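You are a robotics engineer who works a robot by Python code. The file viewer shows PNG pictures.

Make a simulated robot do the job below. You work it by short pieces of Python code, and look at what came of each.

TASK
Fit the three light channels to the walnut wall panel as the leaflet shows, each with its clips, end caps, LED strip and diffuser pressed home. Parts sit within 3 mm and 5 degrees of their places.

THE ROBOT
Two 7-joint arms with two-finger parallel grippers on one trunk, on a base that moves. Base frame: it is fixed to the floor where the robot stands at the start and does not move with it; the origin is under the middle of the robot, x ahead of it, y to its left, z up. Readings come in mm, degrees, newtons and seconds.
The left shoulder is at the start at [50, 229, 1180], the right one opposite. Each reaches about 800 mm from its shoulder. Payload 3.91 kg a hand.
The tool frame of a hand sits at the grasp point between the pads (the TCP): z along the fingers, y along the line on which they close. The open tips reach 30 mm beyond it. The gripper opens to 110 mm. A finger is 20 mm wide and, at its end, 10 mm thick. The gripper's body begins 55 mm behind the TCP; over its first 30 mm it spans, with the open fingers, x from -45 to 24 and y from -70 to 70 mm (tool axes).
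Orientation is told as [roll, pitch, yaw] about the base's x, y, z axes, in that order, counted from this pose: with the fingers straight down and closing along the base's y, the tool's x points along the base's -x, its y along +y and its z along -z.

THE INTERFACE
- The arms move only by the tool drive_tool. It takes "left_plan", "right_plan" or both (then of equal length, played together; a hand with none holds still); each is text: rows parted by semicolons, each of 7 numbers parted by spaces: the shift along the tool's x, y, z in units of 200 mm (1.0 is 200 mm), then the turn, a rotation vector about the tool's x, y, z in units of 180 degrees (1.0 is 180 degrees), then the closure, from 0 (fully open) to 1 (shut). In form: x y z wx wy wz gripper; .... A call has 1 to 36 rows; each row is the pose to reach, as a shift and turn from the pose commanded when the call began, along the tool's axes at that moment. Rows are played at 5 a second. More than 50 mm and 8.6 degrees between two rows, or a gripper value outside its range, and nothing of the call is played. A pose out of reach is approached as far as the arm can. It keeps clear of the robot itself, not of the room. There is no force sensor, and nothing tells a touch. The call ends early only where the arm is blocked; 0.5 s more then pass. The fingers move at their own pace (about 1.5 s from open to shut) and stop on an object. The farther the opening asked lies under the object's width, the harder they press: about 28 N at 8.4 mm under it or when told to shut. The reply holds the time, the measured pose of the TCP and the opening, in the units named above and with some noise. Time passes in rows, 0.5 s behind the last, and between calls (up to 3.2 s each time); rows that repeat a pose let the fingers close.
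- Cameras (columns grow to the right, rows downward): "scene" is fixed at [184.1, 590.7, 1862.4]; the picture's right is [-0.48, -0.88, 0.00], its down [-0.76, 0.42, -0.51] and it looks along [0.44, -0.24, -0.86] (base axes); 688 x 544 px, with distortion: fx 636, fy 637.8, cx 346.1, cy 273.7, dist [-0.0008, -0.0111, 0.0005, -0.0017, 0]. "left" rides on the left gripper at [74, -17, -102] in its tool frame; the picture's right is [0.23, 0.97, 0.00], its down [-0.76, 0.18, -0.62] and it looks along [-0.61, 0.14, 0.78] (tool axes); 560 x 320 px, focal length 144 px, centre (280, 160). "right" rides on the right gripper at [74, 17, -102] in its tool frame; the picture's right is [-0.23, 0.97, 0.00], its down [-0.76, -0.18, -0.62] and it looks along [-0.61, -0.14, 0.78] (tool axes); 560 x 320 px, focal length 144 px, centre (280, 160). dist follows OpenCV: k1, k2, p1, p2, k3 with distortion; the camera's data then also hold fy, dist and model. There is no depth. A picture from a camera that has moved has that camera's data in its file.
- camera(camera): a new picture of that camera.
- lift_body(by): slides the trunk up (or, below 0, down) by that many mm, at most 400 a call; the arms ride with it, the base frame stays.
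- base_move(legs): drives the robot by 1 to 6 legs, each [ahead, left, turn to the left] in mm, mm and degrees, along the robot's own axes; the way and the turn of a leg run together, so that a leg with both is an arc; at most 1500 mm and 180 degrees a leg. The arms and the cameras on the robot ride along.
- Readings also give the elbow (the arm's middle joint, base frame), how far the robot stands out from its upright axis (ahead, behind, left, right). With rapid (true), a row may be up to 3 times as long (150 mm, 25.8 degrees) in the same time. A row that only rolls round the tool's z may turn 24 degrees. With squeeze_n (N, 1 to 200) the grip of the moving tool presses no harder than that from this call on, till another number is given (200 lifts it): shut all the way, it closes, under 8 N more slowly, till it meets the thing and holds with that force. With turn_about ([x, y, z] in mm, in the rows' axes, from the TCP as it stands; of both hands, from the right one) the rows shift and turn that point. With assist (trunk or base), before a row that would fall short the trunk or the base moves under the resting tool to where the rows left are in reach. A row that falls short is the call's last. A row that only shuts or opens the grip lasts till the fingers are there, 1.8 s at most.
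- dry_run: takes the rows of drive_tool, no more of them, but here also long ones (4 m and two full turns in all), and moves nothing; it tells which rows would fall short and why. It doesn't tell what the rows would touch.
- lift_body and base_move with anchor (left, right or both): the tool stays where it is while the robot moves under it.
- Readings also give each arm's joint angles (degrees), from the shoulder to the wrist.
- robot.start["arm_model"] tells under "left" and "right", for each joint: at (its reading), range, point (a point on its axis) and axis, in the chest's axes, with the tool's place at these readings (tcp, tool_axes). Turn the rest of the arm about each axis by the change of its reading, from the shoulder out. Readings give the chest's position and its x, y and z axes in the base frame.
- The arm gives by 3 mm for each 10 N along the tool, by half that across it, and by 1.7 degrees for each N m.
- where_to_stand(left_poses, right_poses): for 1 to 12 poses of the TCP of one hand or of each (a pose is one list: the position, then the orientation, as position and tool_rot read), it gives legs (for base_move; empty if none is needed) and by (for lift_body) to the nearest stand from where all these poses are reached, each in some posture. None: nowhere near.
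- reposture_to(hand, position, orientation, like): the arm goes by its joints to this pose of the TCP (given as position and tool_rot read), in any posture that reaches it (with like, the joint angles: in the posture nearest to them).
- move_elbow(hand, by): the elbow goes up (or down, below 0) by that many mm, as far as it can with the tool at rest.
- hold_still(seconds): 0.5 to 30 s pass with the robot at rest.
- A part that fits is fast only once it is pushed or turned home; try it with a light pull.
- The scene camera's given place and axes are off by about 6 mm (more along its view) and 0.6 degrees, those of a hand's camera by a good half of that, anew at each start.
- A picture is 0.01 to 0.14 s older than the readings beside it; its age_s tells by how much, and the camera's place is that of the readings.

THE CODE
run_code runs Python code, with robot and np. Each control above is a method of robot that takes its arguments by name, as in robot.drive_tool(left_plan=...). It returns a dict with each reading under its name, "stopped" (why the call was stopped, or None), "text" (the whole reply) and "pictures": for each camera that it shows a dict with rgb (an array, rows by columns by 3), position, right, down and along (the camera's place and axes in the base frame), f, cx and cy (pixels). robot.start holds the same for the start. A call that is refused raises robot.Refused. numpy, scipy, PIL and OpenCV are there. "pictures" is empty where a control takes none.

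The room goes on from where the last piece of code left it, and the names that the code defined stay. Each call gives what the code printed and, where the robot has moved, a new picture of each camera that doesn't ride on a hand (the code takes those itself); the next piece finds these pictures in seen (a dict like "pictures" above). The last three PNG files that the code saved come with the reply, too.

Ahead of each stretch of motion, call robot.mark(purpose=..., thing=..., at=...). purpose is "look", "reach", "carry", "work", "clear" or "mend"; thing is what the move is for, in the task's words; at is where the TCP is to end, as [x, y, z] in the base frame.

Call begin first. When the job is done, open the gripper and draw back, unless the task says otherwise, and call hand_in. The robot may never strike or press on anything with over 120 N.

Request:
begin()

```text
The code runs in /workdir/runs/start0.
time_s: 0.0
left_position: [343.7, 414.6, 1172.9]
left_tool_rot: [0.1, -0.2, 0.1]
left_finger_gap: 109.9
left_joint angles: [4.2, 115.7, 12.0, 107.9, 119.6, -96.4, 21.5]
left_elbow: [58.4, 505.4, 1319.3]
right_position: [286.0, 31.2, 1111.4]
right_tool_rot: [0.0, 0.0, 0.1]
right_finger_gap: 110.0
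right_joint angles: [94.7, 6.8, -70.5, 112.6, -77.5, 106.6, -71.6]
right_elbow: [355.4, -248.1, 1213.1]
trunk travel left (down, up): [-400.0, 103.0]
robot x, y, heading: [-0.1, -2.9, -0.1]
stands out: [418.0, 295.0, 577.0, 312.0]
chest position: [0.4, 0.4, 1181.5]
chest axes: [[1.0, 0.0, 0.0], [0.0, 1.0, 0.0], [0.0, 0.0, 1.0]]
at 0 s; pictures: scene
```

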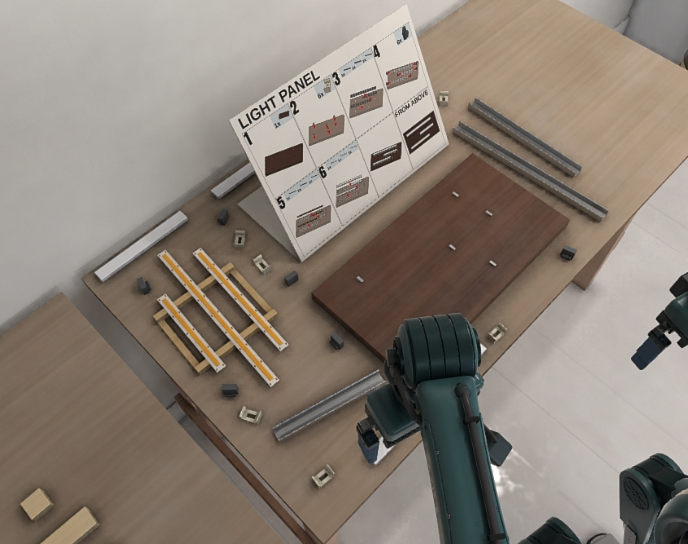

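```python
from PIL import Image
import cv2, os, json
print(robot.start.keys())
for k,v in robot.start.items():
    if k not in('pictures','text'): print(k,v)
p=robot.start['pictures']['scene']
print({k:v for k,v in p.items() if k!='rgb'})
L=robot.camera(camera='left'); R=robot.camera(camera='right')
print(L['text'])
Image.fromarray(L['pictures']['left']['rgb']).resize((1120,640),Image.LANCZOS).save('l.png')
Image.fromarray(R['pictures']['right']['rgb']).resize((1120,640),Image.LANCZOS).save('r.png')
im=Image.fromarray(p['rgb']).crop((220,0,460,270)).resize((1200,1350),Image.LANCZOS); im.save('s.png')
```

```text
dict_keys(['stopped', 'text', 'time_s', 'left_position', 'left_tool_rot', 'left_finger_gap', 'left_joint angles', 'left_elbow', 'right_position', 'right_tool_rot', 'right_finger_gap', 'right_joint angles', 'right_elbow', 'trunk travel left (down, up)', 'robot x, y, heading', 'stands out', 'chest position', 'chest axes', 'pictures', 'arm_model'])
stopped None
time_s 0.0
left_position [343.7, 414.6, 1172.9]
left_tool_rot [0.1, -0.2, 0.1]
left_finger_gap 109.9
left_joint angles [4.2, 115.7, 12.0, 107.9, 119.6, -96.4, 21.5]
left_elbow [58.4, 505.4, 1319.3]
right_position [286.0, 31.2, 1111.4]
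right_tool_rot [0.0, 0.0, 0.1]
right_finger_gap 110.0
right_joint angles [94.7, 6.8, -70.5, 112.6, -77.5, 106.6, -71.6]
right_elbow [355.4, -248.1, 1213.1]
trunk travel left (down, up) [-400.0, 103.0]
robot x, y, heading [-0.1, -2.9, -0.1]
stands out [418.0, 295.0, 577.0, 312.0]
chest position [0.4, 0.4, 1181.5]
chest axes [[1.0, 0.0, 0.0], [0.0, 1.0, 0.0], [0.0, 0.0, 1.0]]
arm_model {'left': {'at': [4.15, 115.73, 12.04, 107.92, 119.62, -96.4, 21.55], 'range': [[-66.0, 170.0], [-23.0, 147.0], [-147.0, 147.0], [2.0, 144.0], [-164.0, 164.0], [-115.0, 115.0], [-172.0, 172.0]], 'point': [[50.0, 164.6, 0.0], [50.0, 229.0, 0.0], [47.1, 312.8, 40.3], [59.5, 506.4, 139.4], [153.6, 488.2, 160.0], [342.3, 414.0, 183.0], [342.3, 414.0, 128.0]], 'axis': [[0.0, -1.0, 0.0], [0.9974, 0.0, 0.0724], [0.0314, -0.9008, -0.433], [0.2718, 0.4246, -0.8636], [-0.9249, 0.3633, -0.1125], [-0.3656, -0.9308, -0.0004], [-0.001, 0.0, 1.0]], 'slides': [False, False, False, False, False, False, False], 'tcp': [342.5, 414.0, -7.0], 'tool_axes': [[-1.0, -0.0018, -0.001], [-0.0018, 1.0, 0.0], [0.001, 0.0, -1.0]]}, 'right': {'at': [94.72, 6.84, -70.45, 112.59, -77.53, 106.55, -71.61], 'range': [[-66.0, 170.0], [-23.0, 147.0], [-147.0, 147.0], [2.0, 144.0], [-164.0, 164.0], [-115.0, 115.0], [-172.0, 172.0]], 'point': [[50.0, -164.6, 0.0], [50.0, -229.0, 0.0], [142.0, -240.1, 7.6], [358.4, -247.2, 32.2], [348.3, -154.9, 63.7], [286.7, 30.7, 121.8], [286.7, 30.7, 66.8]], 'axis': [[0.0, -1.0, 0.0], [0.0823, 0.0, -0.9966], [0.9895, -0.1191, 0.0817], [-0.1172, -0.3322, 0.9359], [-0.3022, 0.9096, 0.285], [-0.949, -0.3153, -0.0001], [0.0, 0.0001, -1.0]], 'slides': [False, False, False, False, False, False, False], 'tcp': [286.7, 30.7, -68.2], 'tool_axes': [[-1.0, 0.0001, 0.0], [0.0001, 1.0, 0.0001], [0.0, 0.0001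, -1.0]]}}
{'position': array([ 184.1,  590.7, 1862.4]), 'right': array([-0.4819, -0.8762,  0.    ]), 'down': array([-0.7562,  0.4159, -0.5051]), 'along': array([ 0.4426, -0.2434, -0.863 ]), 'f': 636.0, 'cx': 346.1, 'cy': 273.7, 'fy': 637.8, 'dist': array([-0.0008, -0.0111,  0.0005, -0.0017,  0.    ]), 'model': 'radial', 'age_s': 0.037}
taken
at 0 s; pictures: l.png, r.png, s.png
```

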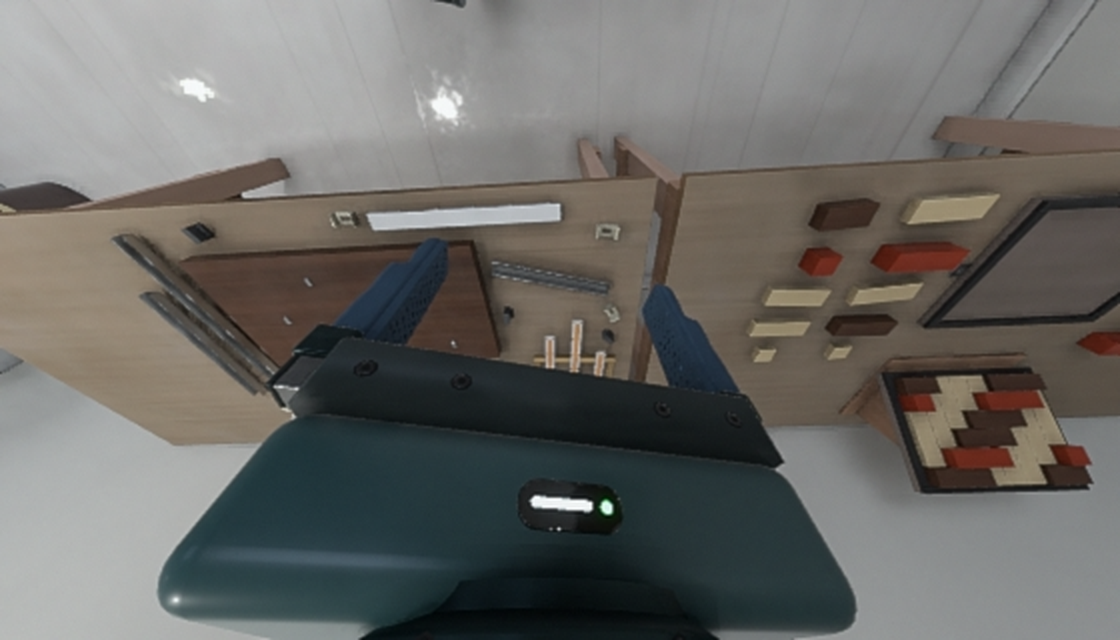

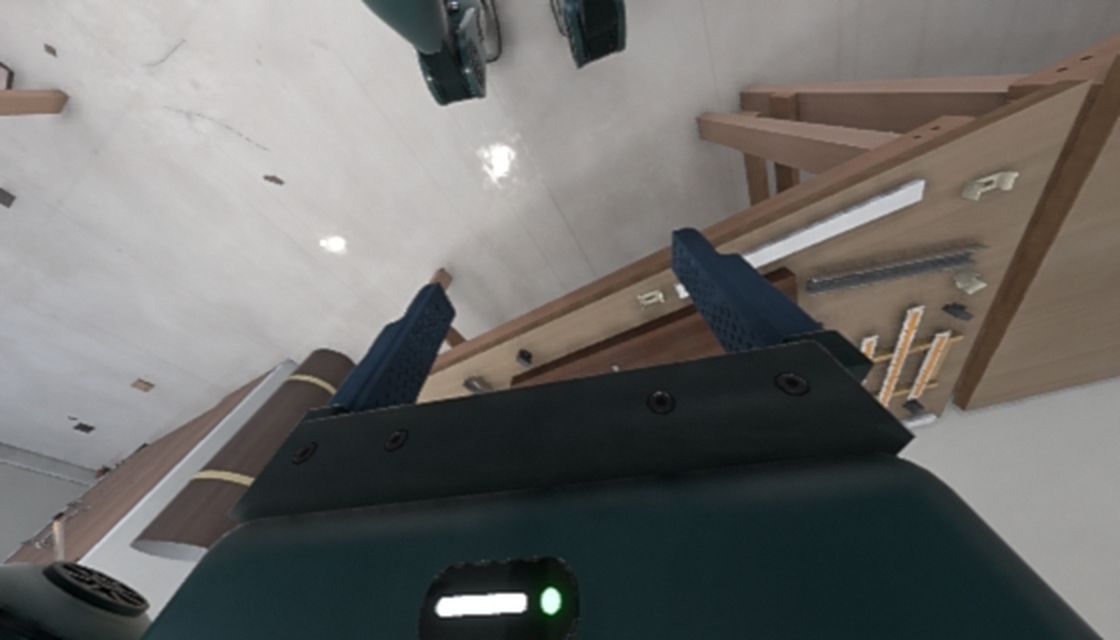

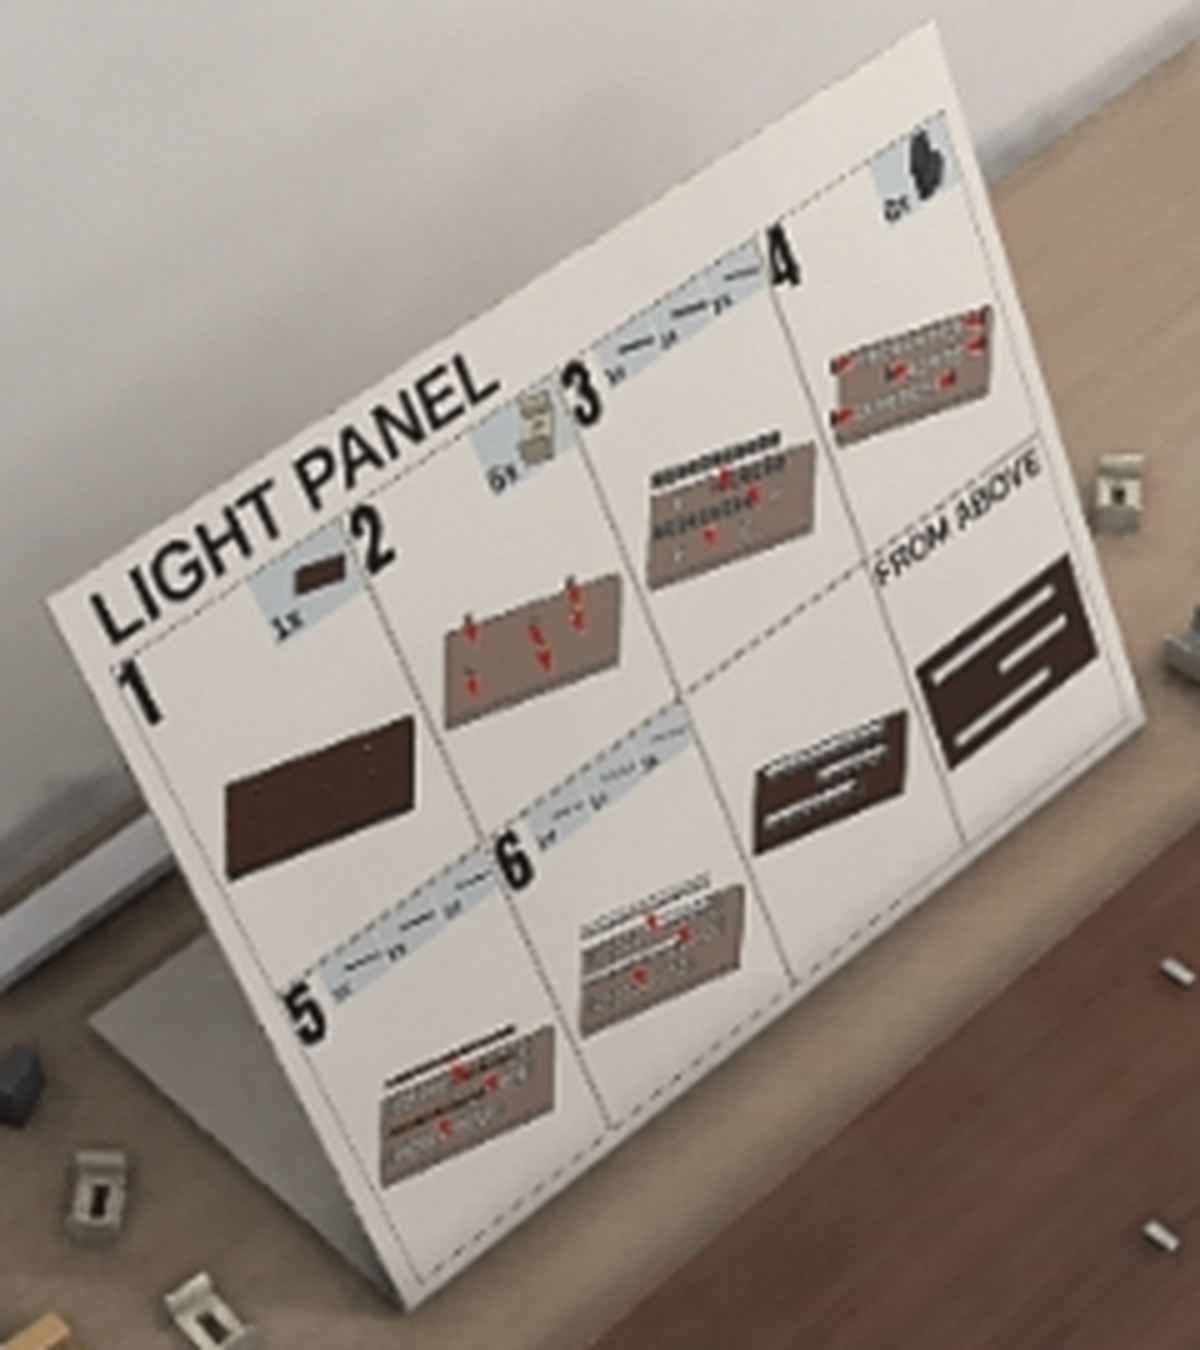

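```python
from scipy.spatial.transform import Rotation as Rot
def grab(cam,n=6):
    ims=[];
    for i in range(n):
        r=robot.camera(camera=cam); p=r['pictures'][cam]; ims.append(p['rgb'].astype(np.float32))
    p=dict(p); p['rgb']=np.mean(ims,0); p['reading']={k:v for k,v in r.items() if k not in('pictures',)}
    return p
def ray(p,u,v):
    f=p['f']; fy=p.get('fy',f)
    if 'dist' in p and p['dist'] is not None:
        K=np.array([[f,0,p['cx']],[0,fy,p['cy']],[0,0,1.]])
        x,y=cv2.undistortPoints(np.array([[[u,v]]],float),K,np.array(p['dist'],float))[0,0]
    else: x=(u-p['cx'])/f; y=(v-p['cy'])/fy
    d=np.array(p['right'])*x+np.array(p['down'])*y+np.array(p['along'])
    return np.array(p['position'],float), d/np.linalg.norm(d)
def onz(p,u,v,z):
    o,d=ray(p,u,v); return o+d*(z-o[2])/d[2]
def proj(p,P):
    P=np.asarray(P,float); q=P-np.array(p['position'])
    x=q@np.array(p['right']); y=q@np.array(p['down']); z=q@np.array(p['along'])
    z=np.where(z<1,1e-3,z)
    x=x/z;y=y/z
    f=p['f']; fy=p.get('fy',f)
    if 'dist' in p and p['dist'] is not None:
        k1,k2,p1,p2,k3=p['dist']; r2=x*x+y*y; c=1+k1*r2+k2*r2*r2+k3*r2**3
        x,y=x*c+2*p1*x*y+p2*(r2+2*x*x), y*c+p1*(r2+2*y*y)+2*p2*x*y
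    return np.stack([f*x+p['cx'],fy*y+p['cy']],-1)
def tri(obs):
    A=np.zeros((3,3));b=np.zeros(3)
    rs=[ray(p,u,v) for p,u,v in obs]
    for o,d in rs:
        M=np.eye(3)-np.outer(d,d);A+=M;b+=M@o
    X=np.linalg.solve(A,b)
    return X,[round(float(np.linalg.norm(np.cross(X-o,d))),1) for o,d in rs]
def save(p,name,box=None,s=3,grid=True):
    a=np.clip(p['rgb'] if isinstance(p,dict) else p,0,255).astype(np.uint8)
    if box is None: box=(0,0,a.shape[1],a.shape[0])
    x0,y0,x1,y1=box
    im=cv2.resize(a[y0:y1,x0:x1],None,fx=s,fy=s,interpolation=cv2.INTER_CUBIC)
    if grid:
        st=10 if s>=6 else (20 if s>=3 else 50)
        for x in range((x0//st+1)*st,x1,st):
            X=int((x-x0+.5)*s); cv2.line(im,(X,0),(X,8),(255,255,0),1); cv2.putText(im,str(x),(X-12,20),0,0.38,(255,255,0),1)
        for y in range((y0//st+1)*st,y1,st):
            Y=int((y-y0+.5)*s); cv2.line(im,(0,Y),(8,Y),(255,255,0),1); cv2.putText(im,str(y),(10,Y+4),0,0.38,(255,255,0),1)
    Image.fromarray(im).save(name)
S0=grab('scene',16); L0=grab('left',8); R0=grab('right',8)
print({k:v for k,v in L0.items() if k not in('rgb','reading')})
print({k:v for k,v in R0.items() if k not in('rgb','reading')})
save(S0,'s.png',(70,140,400,520),4)
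save(S0,'s2.png',(290,70,630,400),4)
save(L0,'l.png',(40,60,360,210),5)
```

```text
{'position': array([ 270.3,  395.9, 1273.3]), 'right': array([-2.295e-01,  9.733e-01,  3.000e-04]), 'down': array([0.7603, 0.1791, 0.6243]), 'along': array([ 0.6076,  0.1435, -0.7811]), 'f': 144.3, 'cx': 280.0, 'cy': 160.0, 'age_s': 0.049}
{'position': array([ 212.6,   49.3, 1212. ]), 'right': array([2.280e-01, 9.736e-01, 8.000e-04]), 'down': array([ 0.7617, -0.179 ,  0.6227]), 'along': array([ 0.6065, -0.1414, -0.7825]), 'f': 144.3, 'cx': 280.0, 'cy': 160.0, 'age_s': 0.024}
at 0 s; pictures: s.png, s2.png, l.png
```

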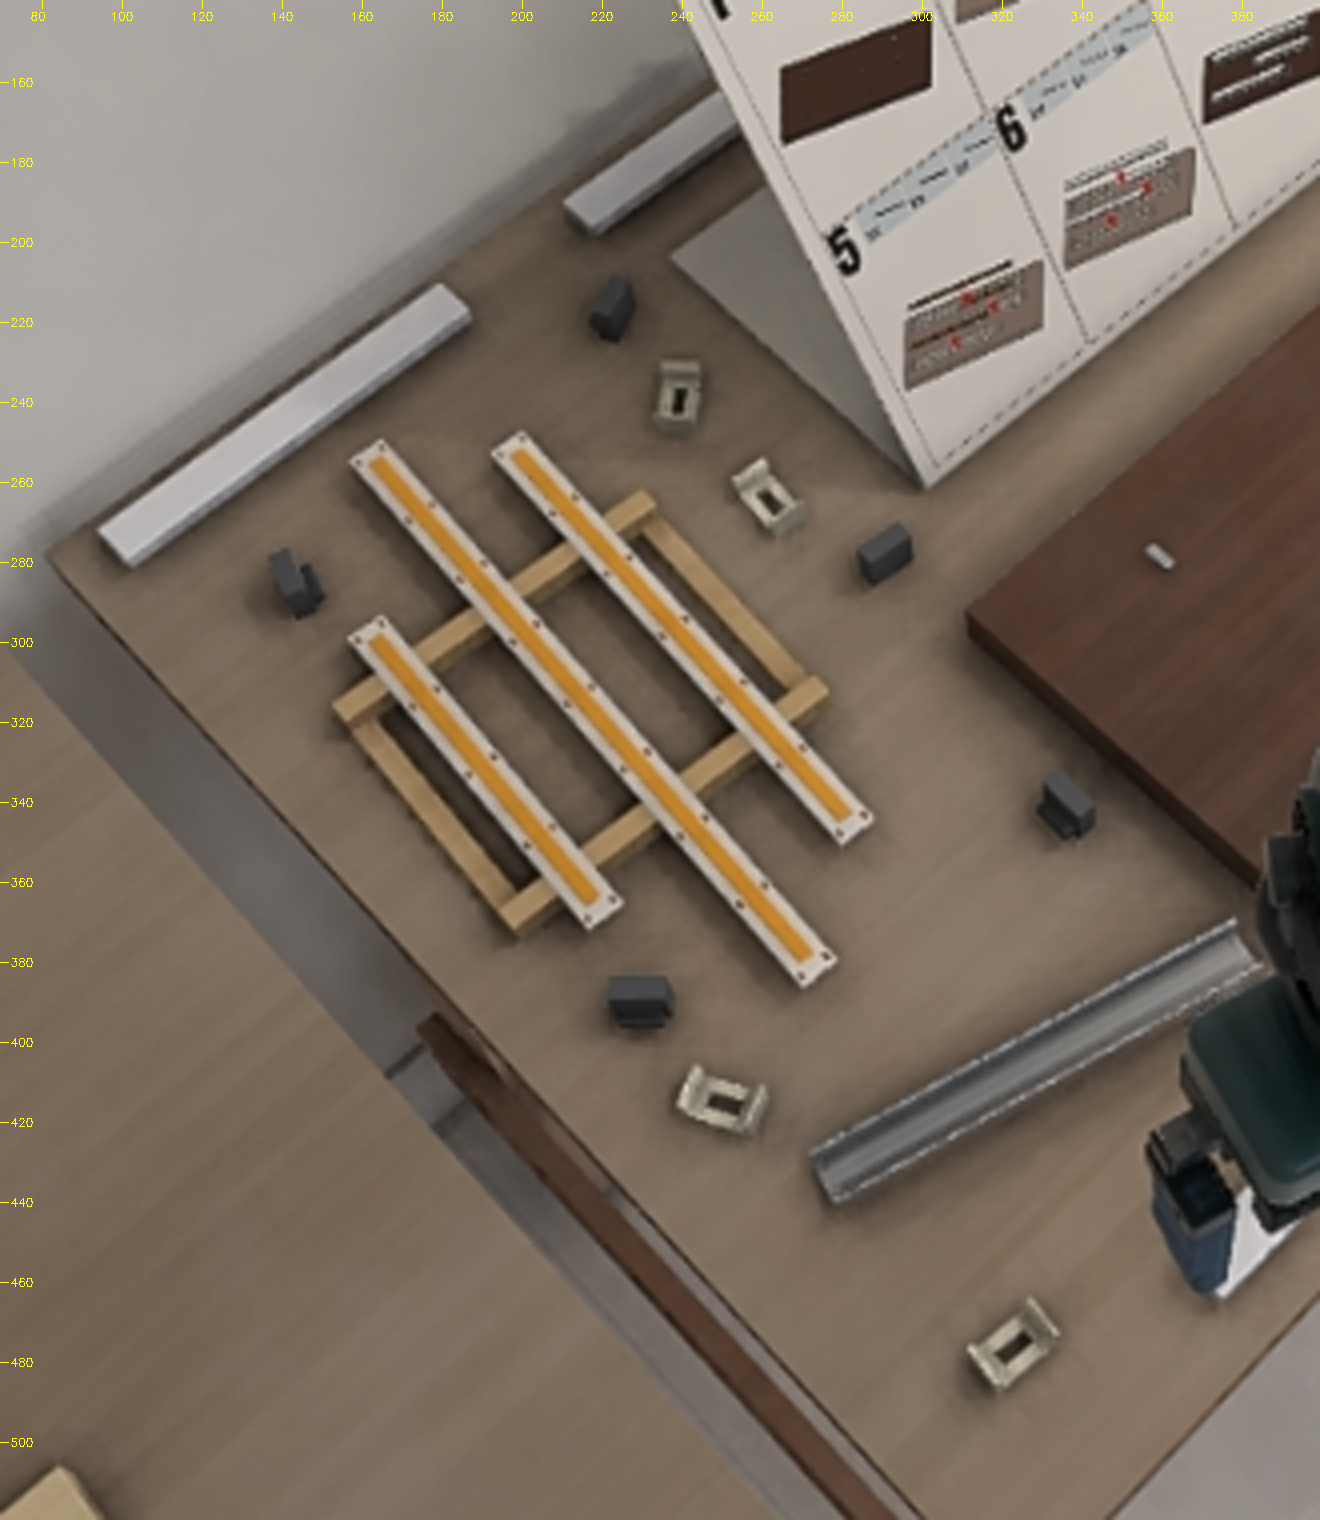

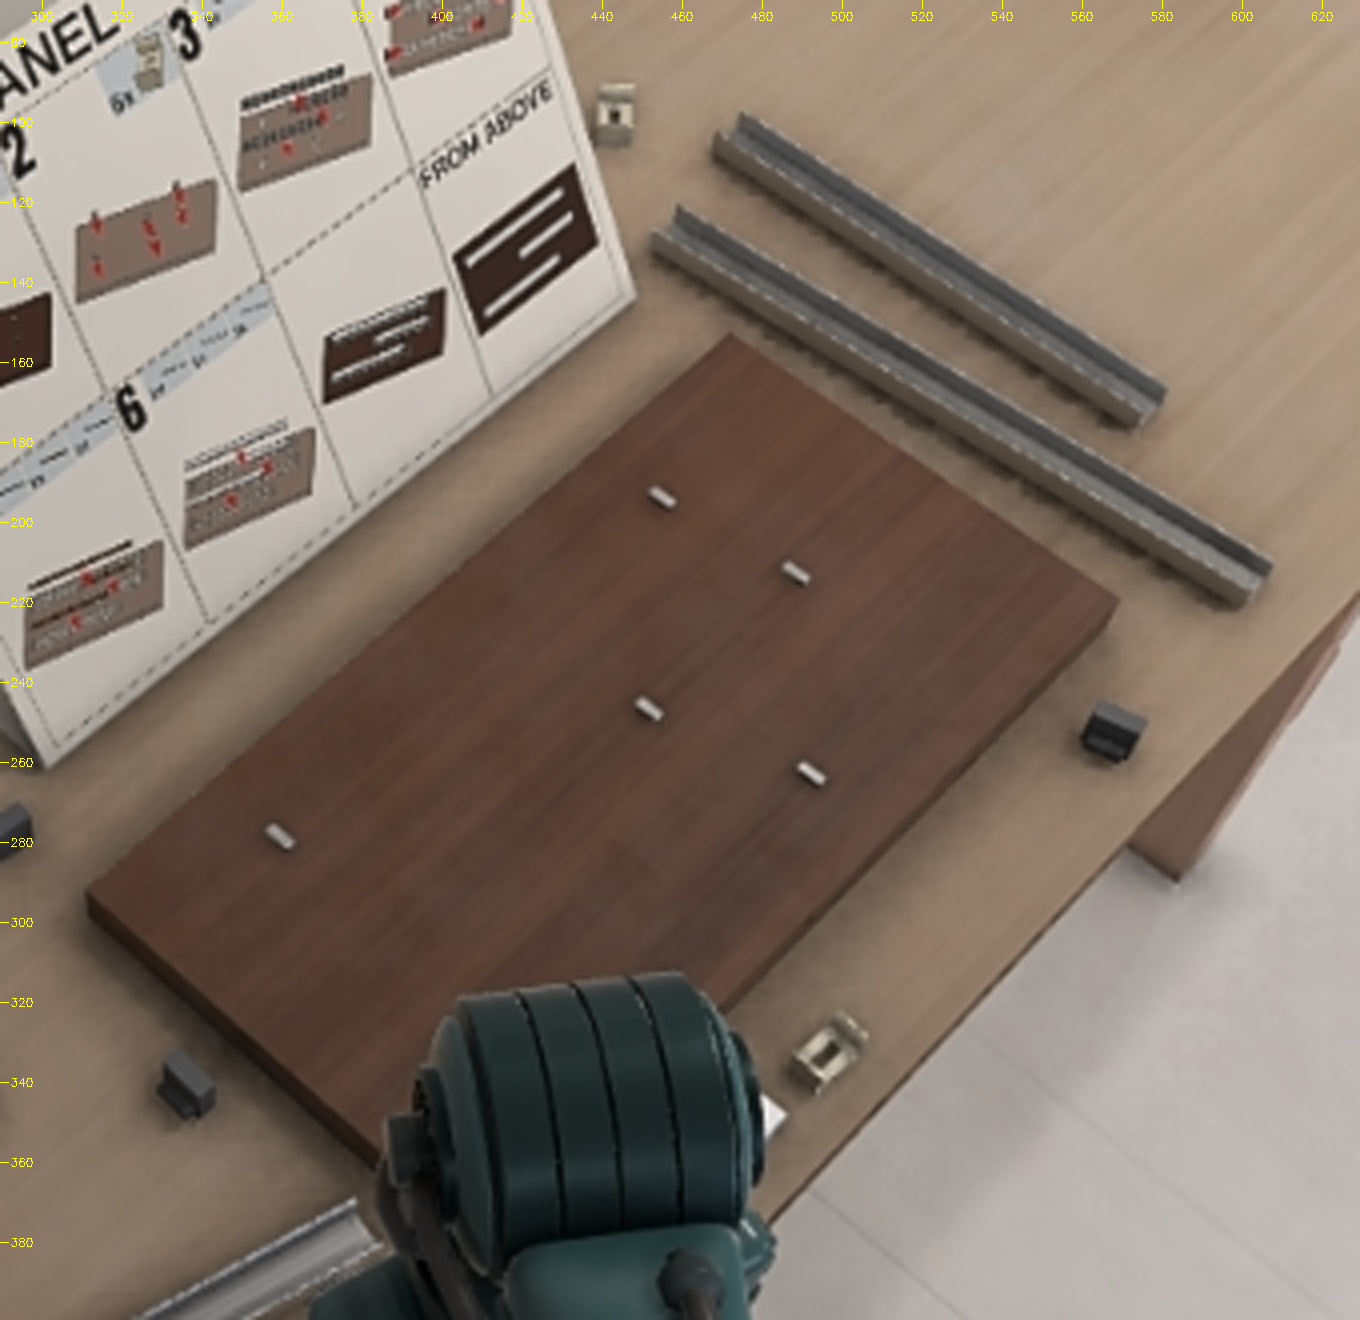

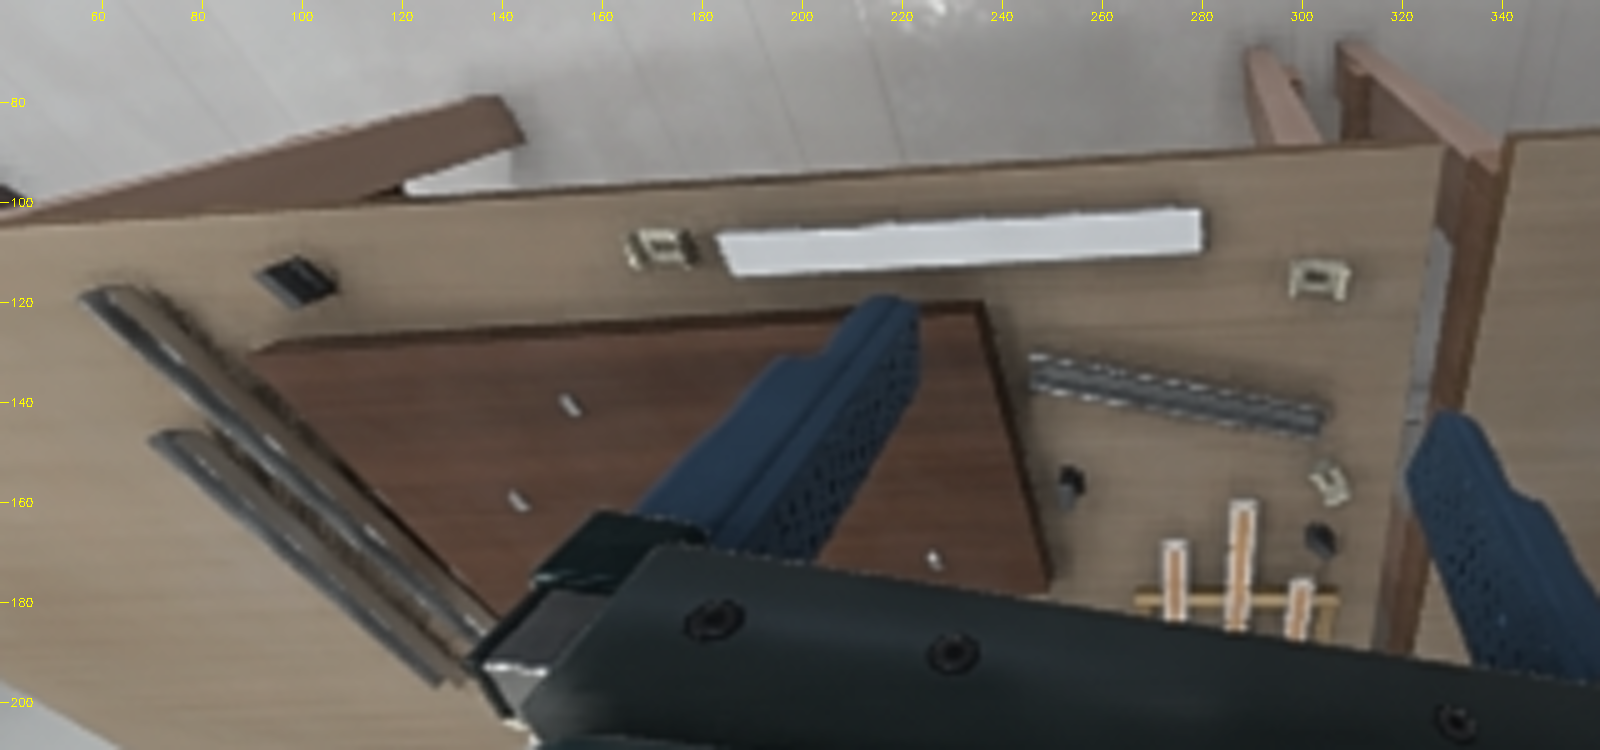

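```python
pairs={'clip near':((322.7,475.6),(303.5,115)),'clip front':((496.5,333),(172,109)),'stud':((492.3,262.6),(153.5,140.5)),'stud2':((488.3,212.6),(143.3,159.6)),'stud3':((359.4,278.6),(226.4,171.3)),'panel corner':((311.5,292.5),(249,177.8)),'corner2':((569,219),(89,130)),'strip':((274,382),(288.3,160)),'clip3':((250,415),(305.8,156.2))}
for k,(a,b) in pairs.items():
    print(k,*tri([(S0,*a),(L0,*b)]))
def rect(p,z,x0,x1,y0,y1,s=1.0,name=None,step=50,ret=False):
    # top-down: up = +x, left=+y
    xs=np.arange(x1,x0,-1/s); ys=np.arange(y1,y0,-1/s)
    X,Y=np.meshgrid(xs,ys,indexing='ij')
    uv=proj(p,np.stack([X,Y,np.full_like(X,z)],-1)).astype(np.float32)
    im=np.clip(cv2.remap(p['rgb'].astype(np.float32),uv[...,0],uv[...,1],cv2.INTER_CUBIC),0,255).astype(np.uint8)
    if name or ret:
        im=im.copy()
        for x in np.arange(np.ceil(x0/step)*step,x1,step):
            r=int((x1-x)*s); cv2.line(im,(0,r),(8,r),(255,255,0),1); cv2.putText(im,'%d'%x,(10,r+4),0,0.4,(255,255,0),1)
            for y in np.arange(np.ceil(y0/step)*step,y1,step):
                cv2.circle(im,(int((y1-y)*s),r),1,(0,255,255),-1)
        for y in np.arange(np.ceil(y0/step)*step,y1,step):
            c=int((y1-y)*s); cv2.line(im,(c,0),(c,8),(255,255,0),1); cv2.putText(im,'%d'%y,(c-12,20),0,0.4,(255,255,0),1)
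        if name: Image.fromarray(im).save(name)
    return im
```

```text
clip near [412.51575843 508.16967586 836.35801814] [7.0, 7.0]
clip front [454.78590301 160.20763571 910.25928261] [1.0, 1.0]
stud [570.603632    83.75197078 905.08735806] [0.0, 0.0]
stud2 [666.84183338  21.37150203 896.18000408] [0.6, 0.6]
stud3 [665.21823495 294.04608886 887.05401372] [5.5, 5.5]
panel corner [687.59045493 378.05843338 878.07148511] [7.0, 7.0]
corner2 [ 588.33920741 -106.70545381  886.82359701] [1.9, 1.9]
strip [580.83067347 507.11078931 856.62772457] [7.6, 7.6]
clip3 [552.3390557  565.8381632  850.37344096] [8.3, 8.3]
at 0 s; pictures: none, as the robot has not moved
```

```python
save(R0,'r.png',(220,70,520,230),5)
```

```text
at 0 s; pictures: r.png
```

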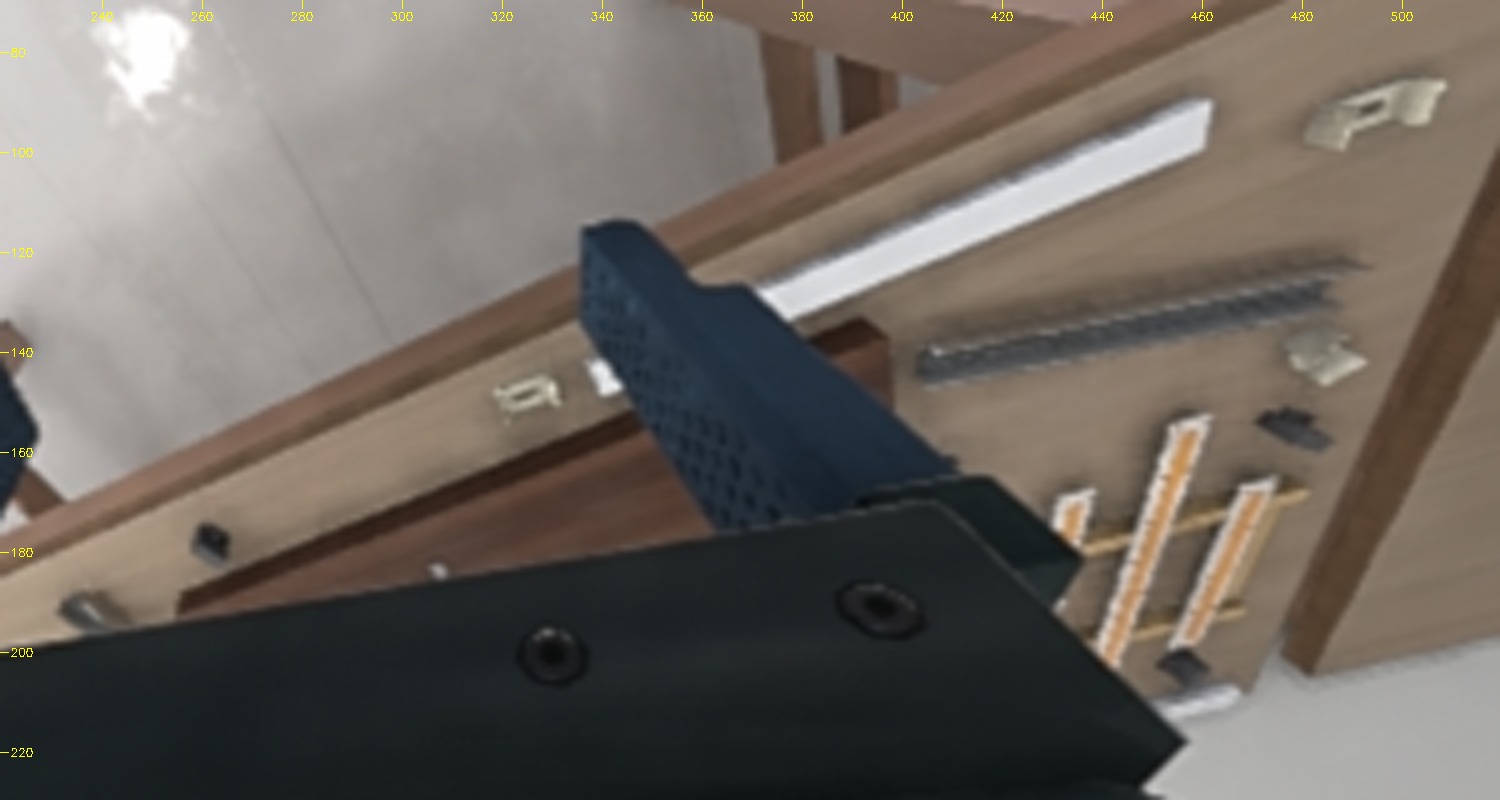

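```python
T={'clip near':((322.7,475.6),(303.3,115),(494.6,90.8)),'clip front':((496.5,333),(172,109),(325,148.3)),'stud':((492.3,262.6),(153.5,140.5),(307.2,183.4)),'corner2':((569,219),(89,130),(255.3,192)),'strip':((274,382.3),(288.3,159.7),(458,153)),'strip2':((283.7,347),(274.6,167.7),(435,167.8)),'strip3':((220.8,368),(300,175.3),(471.3,165.6))}
for k,(a,b,c) in T.items():
    print(k,*tri([(S0,*a),(L0,*b),(R0,*c)]), tri([(S0,*a),(R0,*c)]), tri([(L0,*b),(R0,*c)]))
rect(S0,850,300,1150,-450,750,1.2,'s.png')
```

```text
clip near [406.33680069 507.11628531 855.09039412] [6.7, 9.3, 2.8] (array([403.66399461, 511.67262372, 853.30040985]), [1.6, 1.6]) (array([405.12633522, 499.18525014, 863.754949  ]), [4.9, 4.9])
clip front [477.19198001 128.04191925 853.46389538] [8.0, 6.5, 2.7] (array([475.75209213, 128.31668214, 849.16289053]), [4.9, 4.9]) (array([481.71214646, 125.29906702, 852.61842639]), [2.7, 2.7])
stud [589.55394089  60.74511154 875.6348334 ] [8.5, 3.9, 5.9] (array([588.35878503,  60.41691954, 873.76669586]), [7.1, 7.1]) (array([597.4944973 ,  55.87408477, 872.44187345]), [0.2, 0.2])
corner2 [ 600.02416431 -128.2726962   869.03086365] [7.4, 3.9, 6.6] (array([ 596.37700909, -127.42510026,  870.85602553]), [6.7, 6.7]) (array([ 611.66753029, -139.18036379,  861.60436012]), [0.9, 0.9])
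strip [577.00323645 506.90087086 862.86219838] [7.7, 7.7, 1.2] (array([576.67944345, 511.66219985, 860.47567703]), [3.6, 3.6]) (array([572.17464059, 498.28565632, 871.62028297]), [2.0, 2.0])
strip2 [626.05916943 465.2979518  863.6177163 ] [7.6, 6.5, 1.5] (array([626.36691604, 469.27207248, 860.81994853]), [4.2, 4.2]) (array([622.62111131, 458.96247254, 870.11708214]), [1.4, 1.4])
strip3 [643.42522795 573.86851503 862.32892653] [8.2, 8.2, 1.7] (array([642.88499486, 578.79123514, 860.62100117]), [4.0, 4.0]) (array([635.87156351, 562.54662433, 872.59160049]), [1.8, 1.8])
at 0 s; pictures: s.png
```

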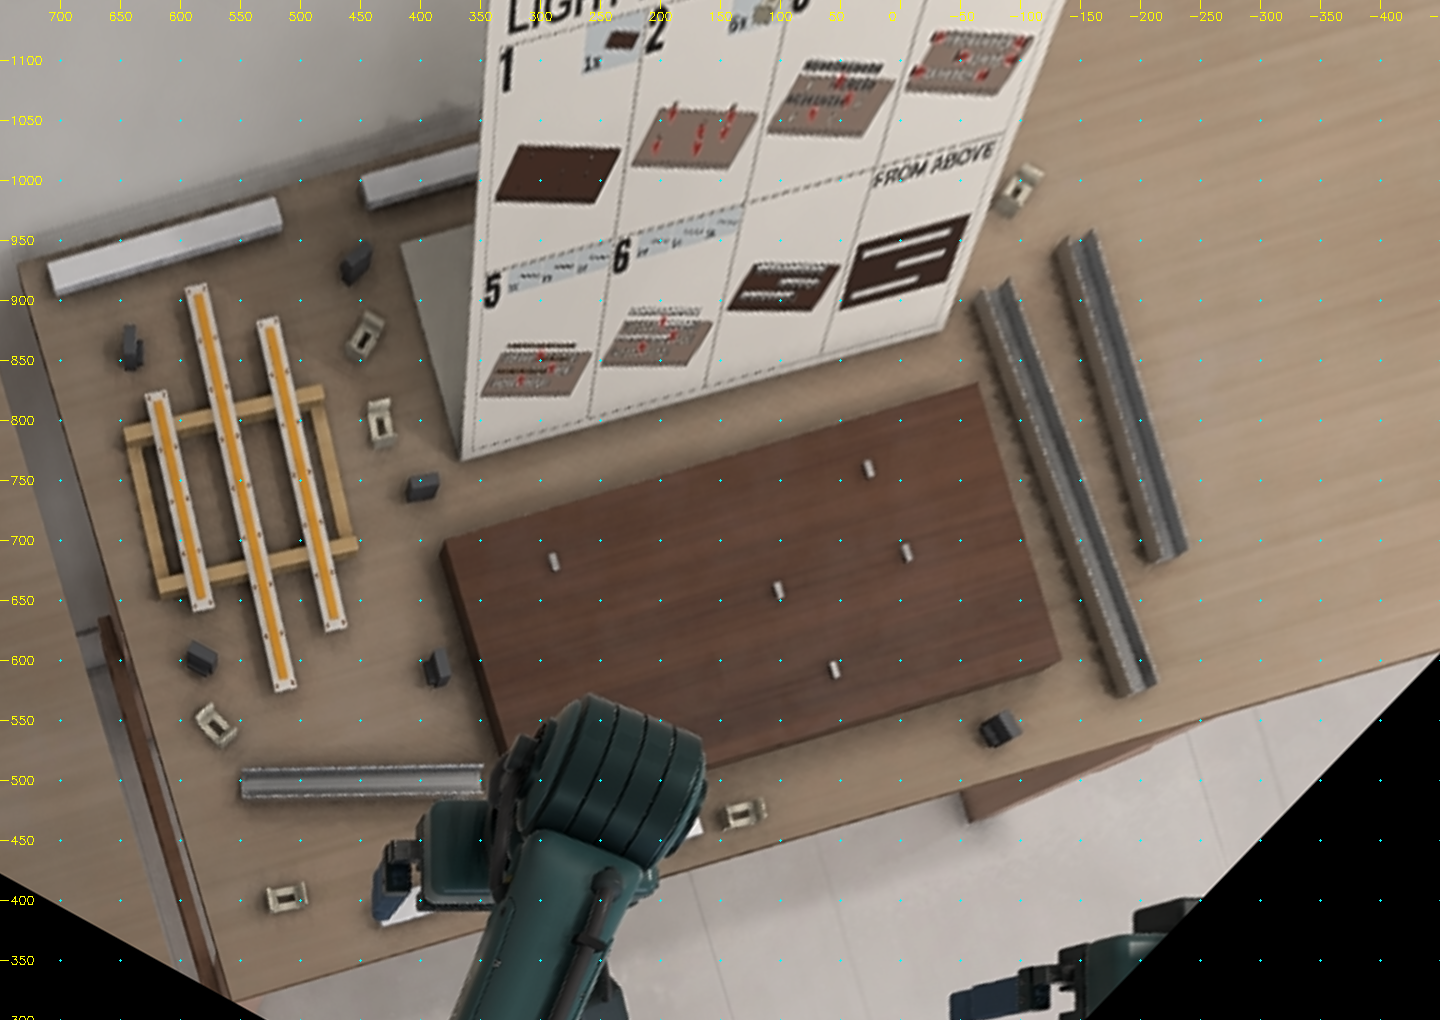

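```python
S0=grab('scene',40)
src=np.float32([(229.3,119),(406.6,3.6),(448.5,143.6),(301.3,261.7)])
W,H=1600,1130
Hm=cv2.getPerspectiveTransform(src,np.float32([(0,0),(W,0),(W,H),(0,H)]))
im=cv2.warpPerspective(S0['rgb'],Hm,(W,H),flags=cv2.INTER_LANCZOS4)
im=im+0.8*(im-cv2.GaussianBlur(im,(0,0),6))
Image.fromarray(np.clip(im,0,255).astype(np.uint8)).save('leaf.png')
A=onz(S0,301.3,261.7,852);B=onz(S0,448.5,143.6,852);print(A,B,np.linalg.norm(A-B))
# find top: scale along ray so that the width is equal and side is perpendicular
e=(B-A)/np.linalg.norm(B-A)
for (u,v),Q in (((229.3,119),A),((406.6,3.6),B)):
    o,d=ray(S0,u,v); t=((Q-o)@e)/(d@e); print(o+t*d, np.linalg.norm(o+t*d-Q))
for nm,uv in dict(legR=(584,290),tabFL=(324,543)).items(): print(nm,onz(S0,*uv,0),onz(S0,*uv,850))
print(onz(L0,183,110,860),onz(L0,280,105.5,860))
print('legs L',onz(L0,140,79,0),onz(L0,291,68,0),onz(L0,310,68,0),onz(R0,352,59,0),onz(R0,221,135,0))
print('wheels',onz(R0,220,51,0),onz(R0,240,48,0),onz(R0,291,33,0),onz(R0,312,27,0))
```

```text
[765.07887678 366.33259467 852.        ] [874.61822099 -33.75860466 852.        ] 414.81542366596085
[ 906.61876506  405.08422572 1113.51592144] 299.8763179224998
[1017.78774457    5.43919762 1108.33163284] 296.2091932734495
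legR [ 700.01638823 -602.70440087    0.        ] [464.55197135 -58.03422221 850.        ]
tabFL [426.34586653 525.53033159   0.        ] [315.7847698  555.27379065 850.        ]
[476.79142034 158.58877229 860.        ] [400.54062077 426.73081066 860.        ]
legs L [ 724.21367313 -618.09054539    0.        ] [384.08523201 507.67640508   0.        ] [351.45564499 646.07704434   0.        ] [398.81197685 516.68194178   0.        ] [ 731.45712885 -642.573816      0.        ]
wheels [ 151.02485154 -348.19892093    0.        ] [ 166.74128644 -211.42497595    0.        ] [170.24098071 131.61081628   0.        ] [172.39481805 263.31506661   0.        ]
at 0 s; pictures: leaf.png
```

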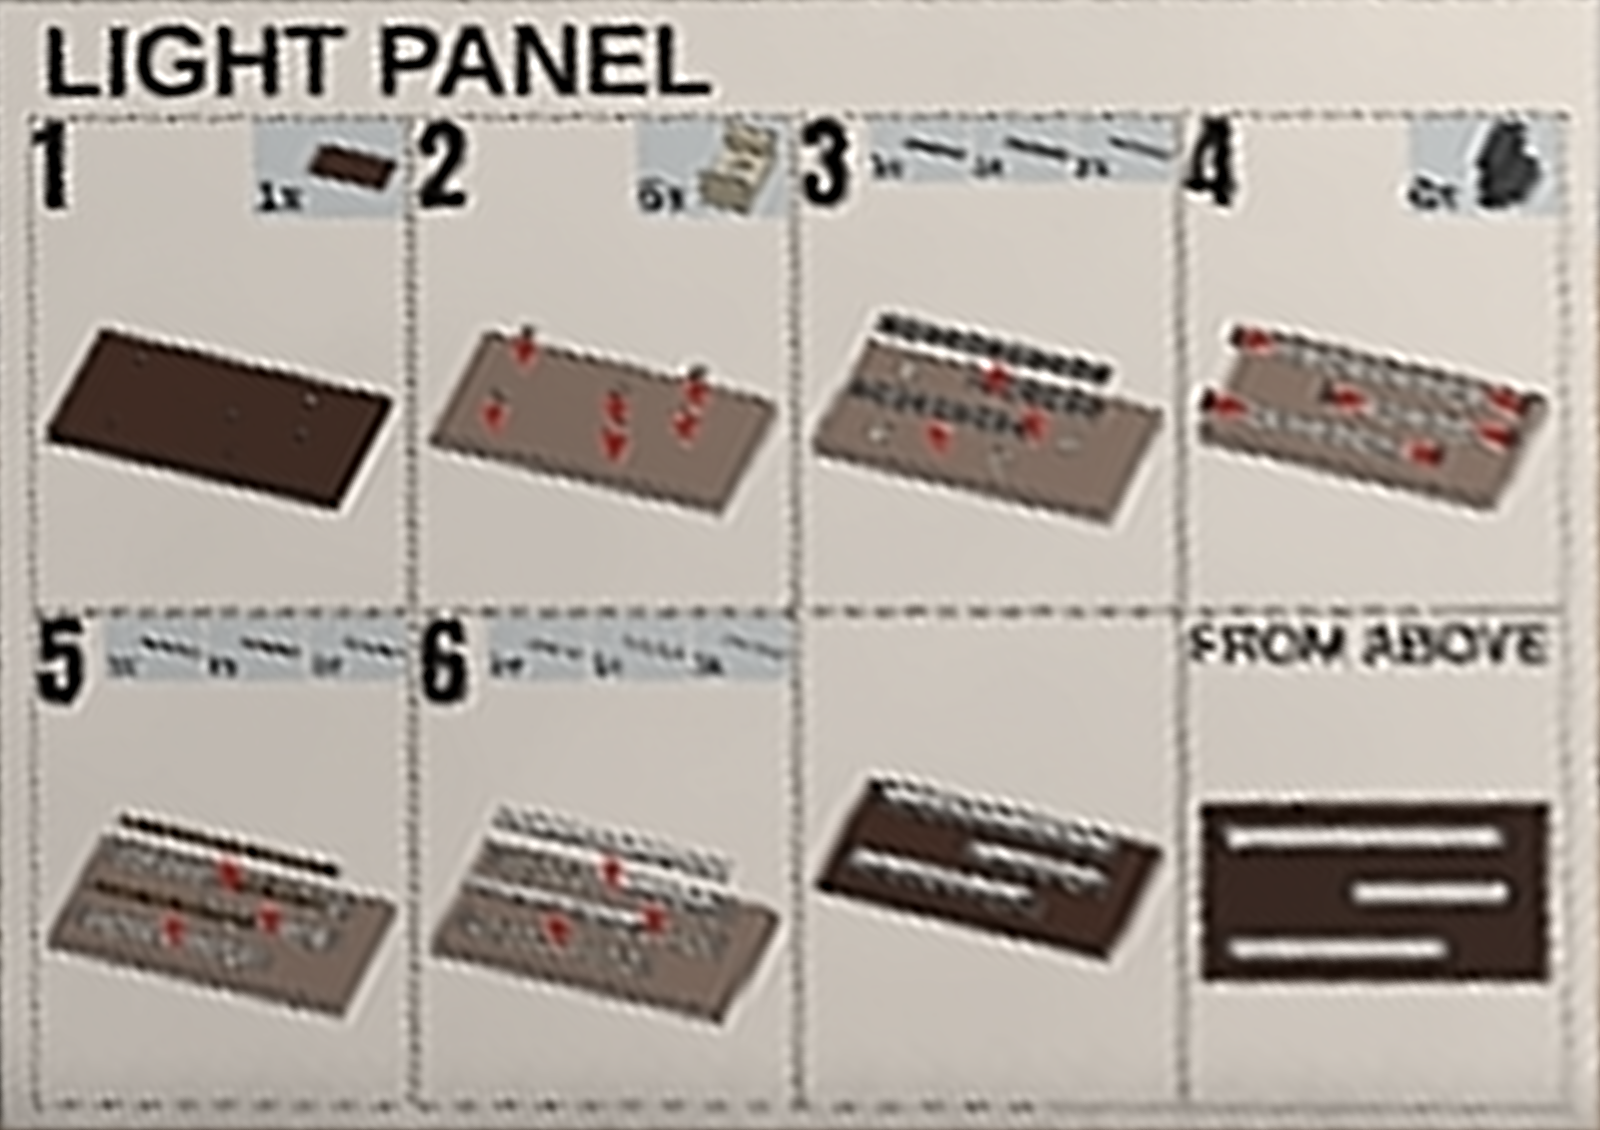

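```python
ps=[robot.camera(camera='left') for i in range(8)]
print(ps[0].keys())
print(np.array([np.r_[r['pictures']['left']['position'],r['pictures']['left']['along']] for r in ps]))
c1,c2,c3=[onz(S0,*uv,870) for uv in ((311.5,292.5),(472,153),(569,219))]
print(c1,c2,c3,np.linalg.norm(c2-c1),np.linalg.norm(c3-c2),np.degrees(np.arctan2(*(c2-c3)[[1,0]])),np.degrees(np.arctan2(*(c1-c2)[[1,0]]))-90)
TH=15.8
def uv2xy(u,v,z=None):
    c,s=np.cos(np.radians(TH)),np.sin(np.radians(TH))
    return np.array([c*u-s*v,s*u+c*v]+([] if z is None else [z]))
def xy2uv(P):
    P=np.asarray(P,float);c,s=np.cos(np.radians(TH)),np.sin(np.radians(TH))
    Q=P.copy();Q[...,0]=c*P[...,0]+s*P[...,1];Q[...,1]=-s*P[...,0]+c*P[...,1];return Q
def rectT(p,z,u0,u1,v0,v1,s=1.0,name=None,step=50,gain=1.0):
    us=np.arange(u1,u0,-1/s); vs=np.arange(v1,v0,-1/s)
    U,V=np.meshgrid(us,vs,indexing='ij'); X,Y=uv2xy(U,V)
    uv=proj(p,np.stack([X,Y,np.full_like(X,z)],-1)).astype(np.float32)
    im=np.clip(gain*cv2.remap(p['rgb'].astype(np.float32),uv[...,0],uv[...,1],cv2.INTER_CUBIC),0,255).astype(np.uint8).copy()
    if step:
        for x in np.arange(np.ceil(u0/step)*step,u1,step):
            r=int(round((u1-x)*s)); cv2.line(im,(0,r),(8,r),(255,255,0),1); cv2.putText(im,'%d'%x,(10,r+4),0,0.4,(255,255,0),1)
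            for y in np.arange(np.ceil(v0/step)*step,v1,step):
                cv2.circle(im,(int(round((v1-y)*s)),r),1,(0,255,255),-1)
        for y in np.arange(np.ceil(v0/step)*step,v1,step):
            c=int(round((v1-y)*s)); cv2.line(im,(c,0),(c,8),(255,255,0),1); cv2.putText(im,'%d'%y,(c-12,20),0,0.4,(255,255,0),1)
    if name: Image.fromarray(im).save(name)
    return im
rectT(S0,856,400,1200,-500,550,1.4,'s.png')
rectT(L0,0,-300,2000,-1500,1500,0.45,'l.png',step=200)
rectT(S0,0,-300,2000,-1500,1500,0.45,'s2.png',step=200)
for nm,P in dict(diff=[*uv2xy(1075,130,885),0,0,TH+90],cap=[930,452,885,0,0,0],clip=[870,447,885,0,0,60],clipR=[992,-100,885,0,0,60]).items():
    try:
        r=robot.where_to_stand(**({'right_poses':[list(map(float,P))]} if nm=='clipR' else {'left_poses':[list(map(float,P))]})); print(nm,r['text'])
    except Exception as e: print(nm,e)
```

```text
dict_keys(['stopped', 'text', 'taken', 'pictures'])
[[ 2.7030e+02  3.9590e+02  1.2733e+03  6.0760e-01  1.4350e-01 -7.8110e-01]
 [ 2.7030e+02  3.9590e+02  1.2733e+03  6.0760e-01  1.4350e-01 -7.8110e-01]
 [ 2.7030e+02  3.9590e+02  1.2733e+03  6.0760e-01  1.4350e-01 -7.8110e-01]
 [ 2.7030e+02  3.9590e+02  1.2733e+03  6.0760e-01  1.4350e-01 -7.8110e-01]
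 [ 2.7030e+02  3.9590e+02  1.2733e+03  6.0760e-01  1.4350e-01 -7.8110e-01]
 [ 2.7030e+02  3.9590e+02  1.2733e+03  6.0760e-01  1.4350e-01 -7.8110e-01]
 [ 2.7030e+02  3.9590e+02  1.2733e+03  6.0760e-01  1.4350e-01 -7.8110e-01]
 [ 2.7030e+02  3.9590e+02  1.2733e+03  6.0760e-01  1.4350e-01 -7.8110e-01]]
[688.87088448 383.27187227 870.        ] [818.27100551 -50.72303799 870.        ] [ 593.78433709 -119.97509424  870.        ] 452.87522944821063 234.92575762071314 17.144509391130935 16.602499916230116
diff legs: [[225.0, 225.0, 0.0], [0.0, 0.0, -60.0]]
by: -200.0
cap legs: [[225.0, 225.0, 0.0], [0.0, 0.0, -60.0]]
by: -200.0
clip legs: [[225.0, 150.0, 0.0], [0.0, 0.0, -30.0]]
by: -100.0
clipR legs: [[300.0, -150.0, 0.0], [0.0, 0.0, 60.0]]
by: -100.0
at 0 s; pictures: scene, s.png, l.png, s2.png
```

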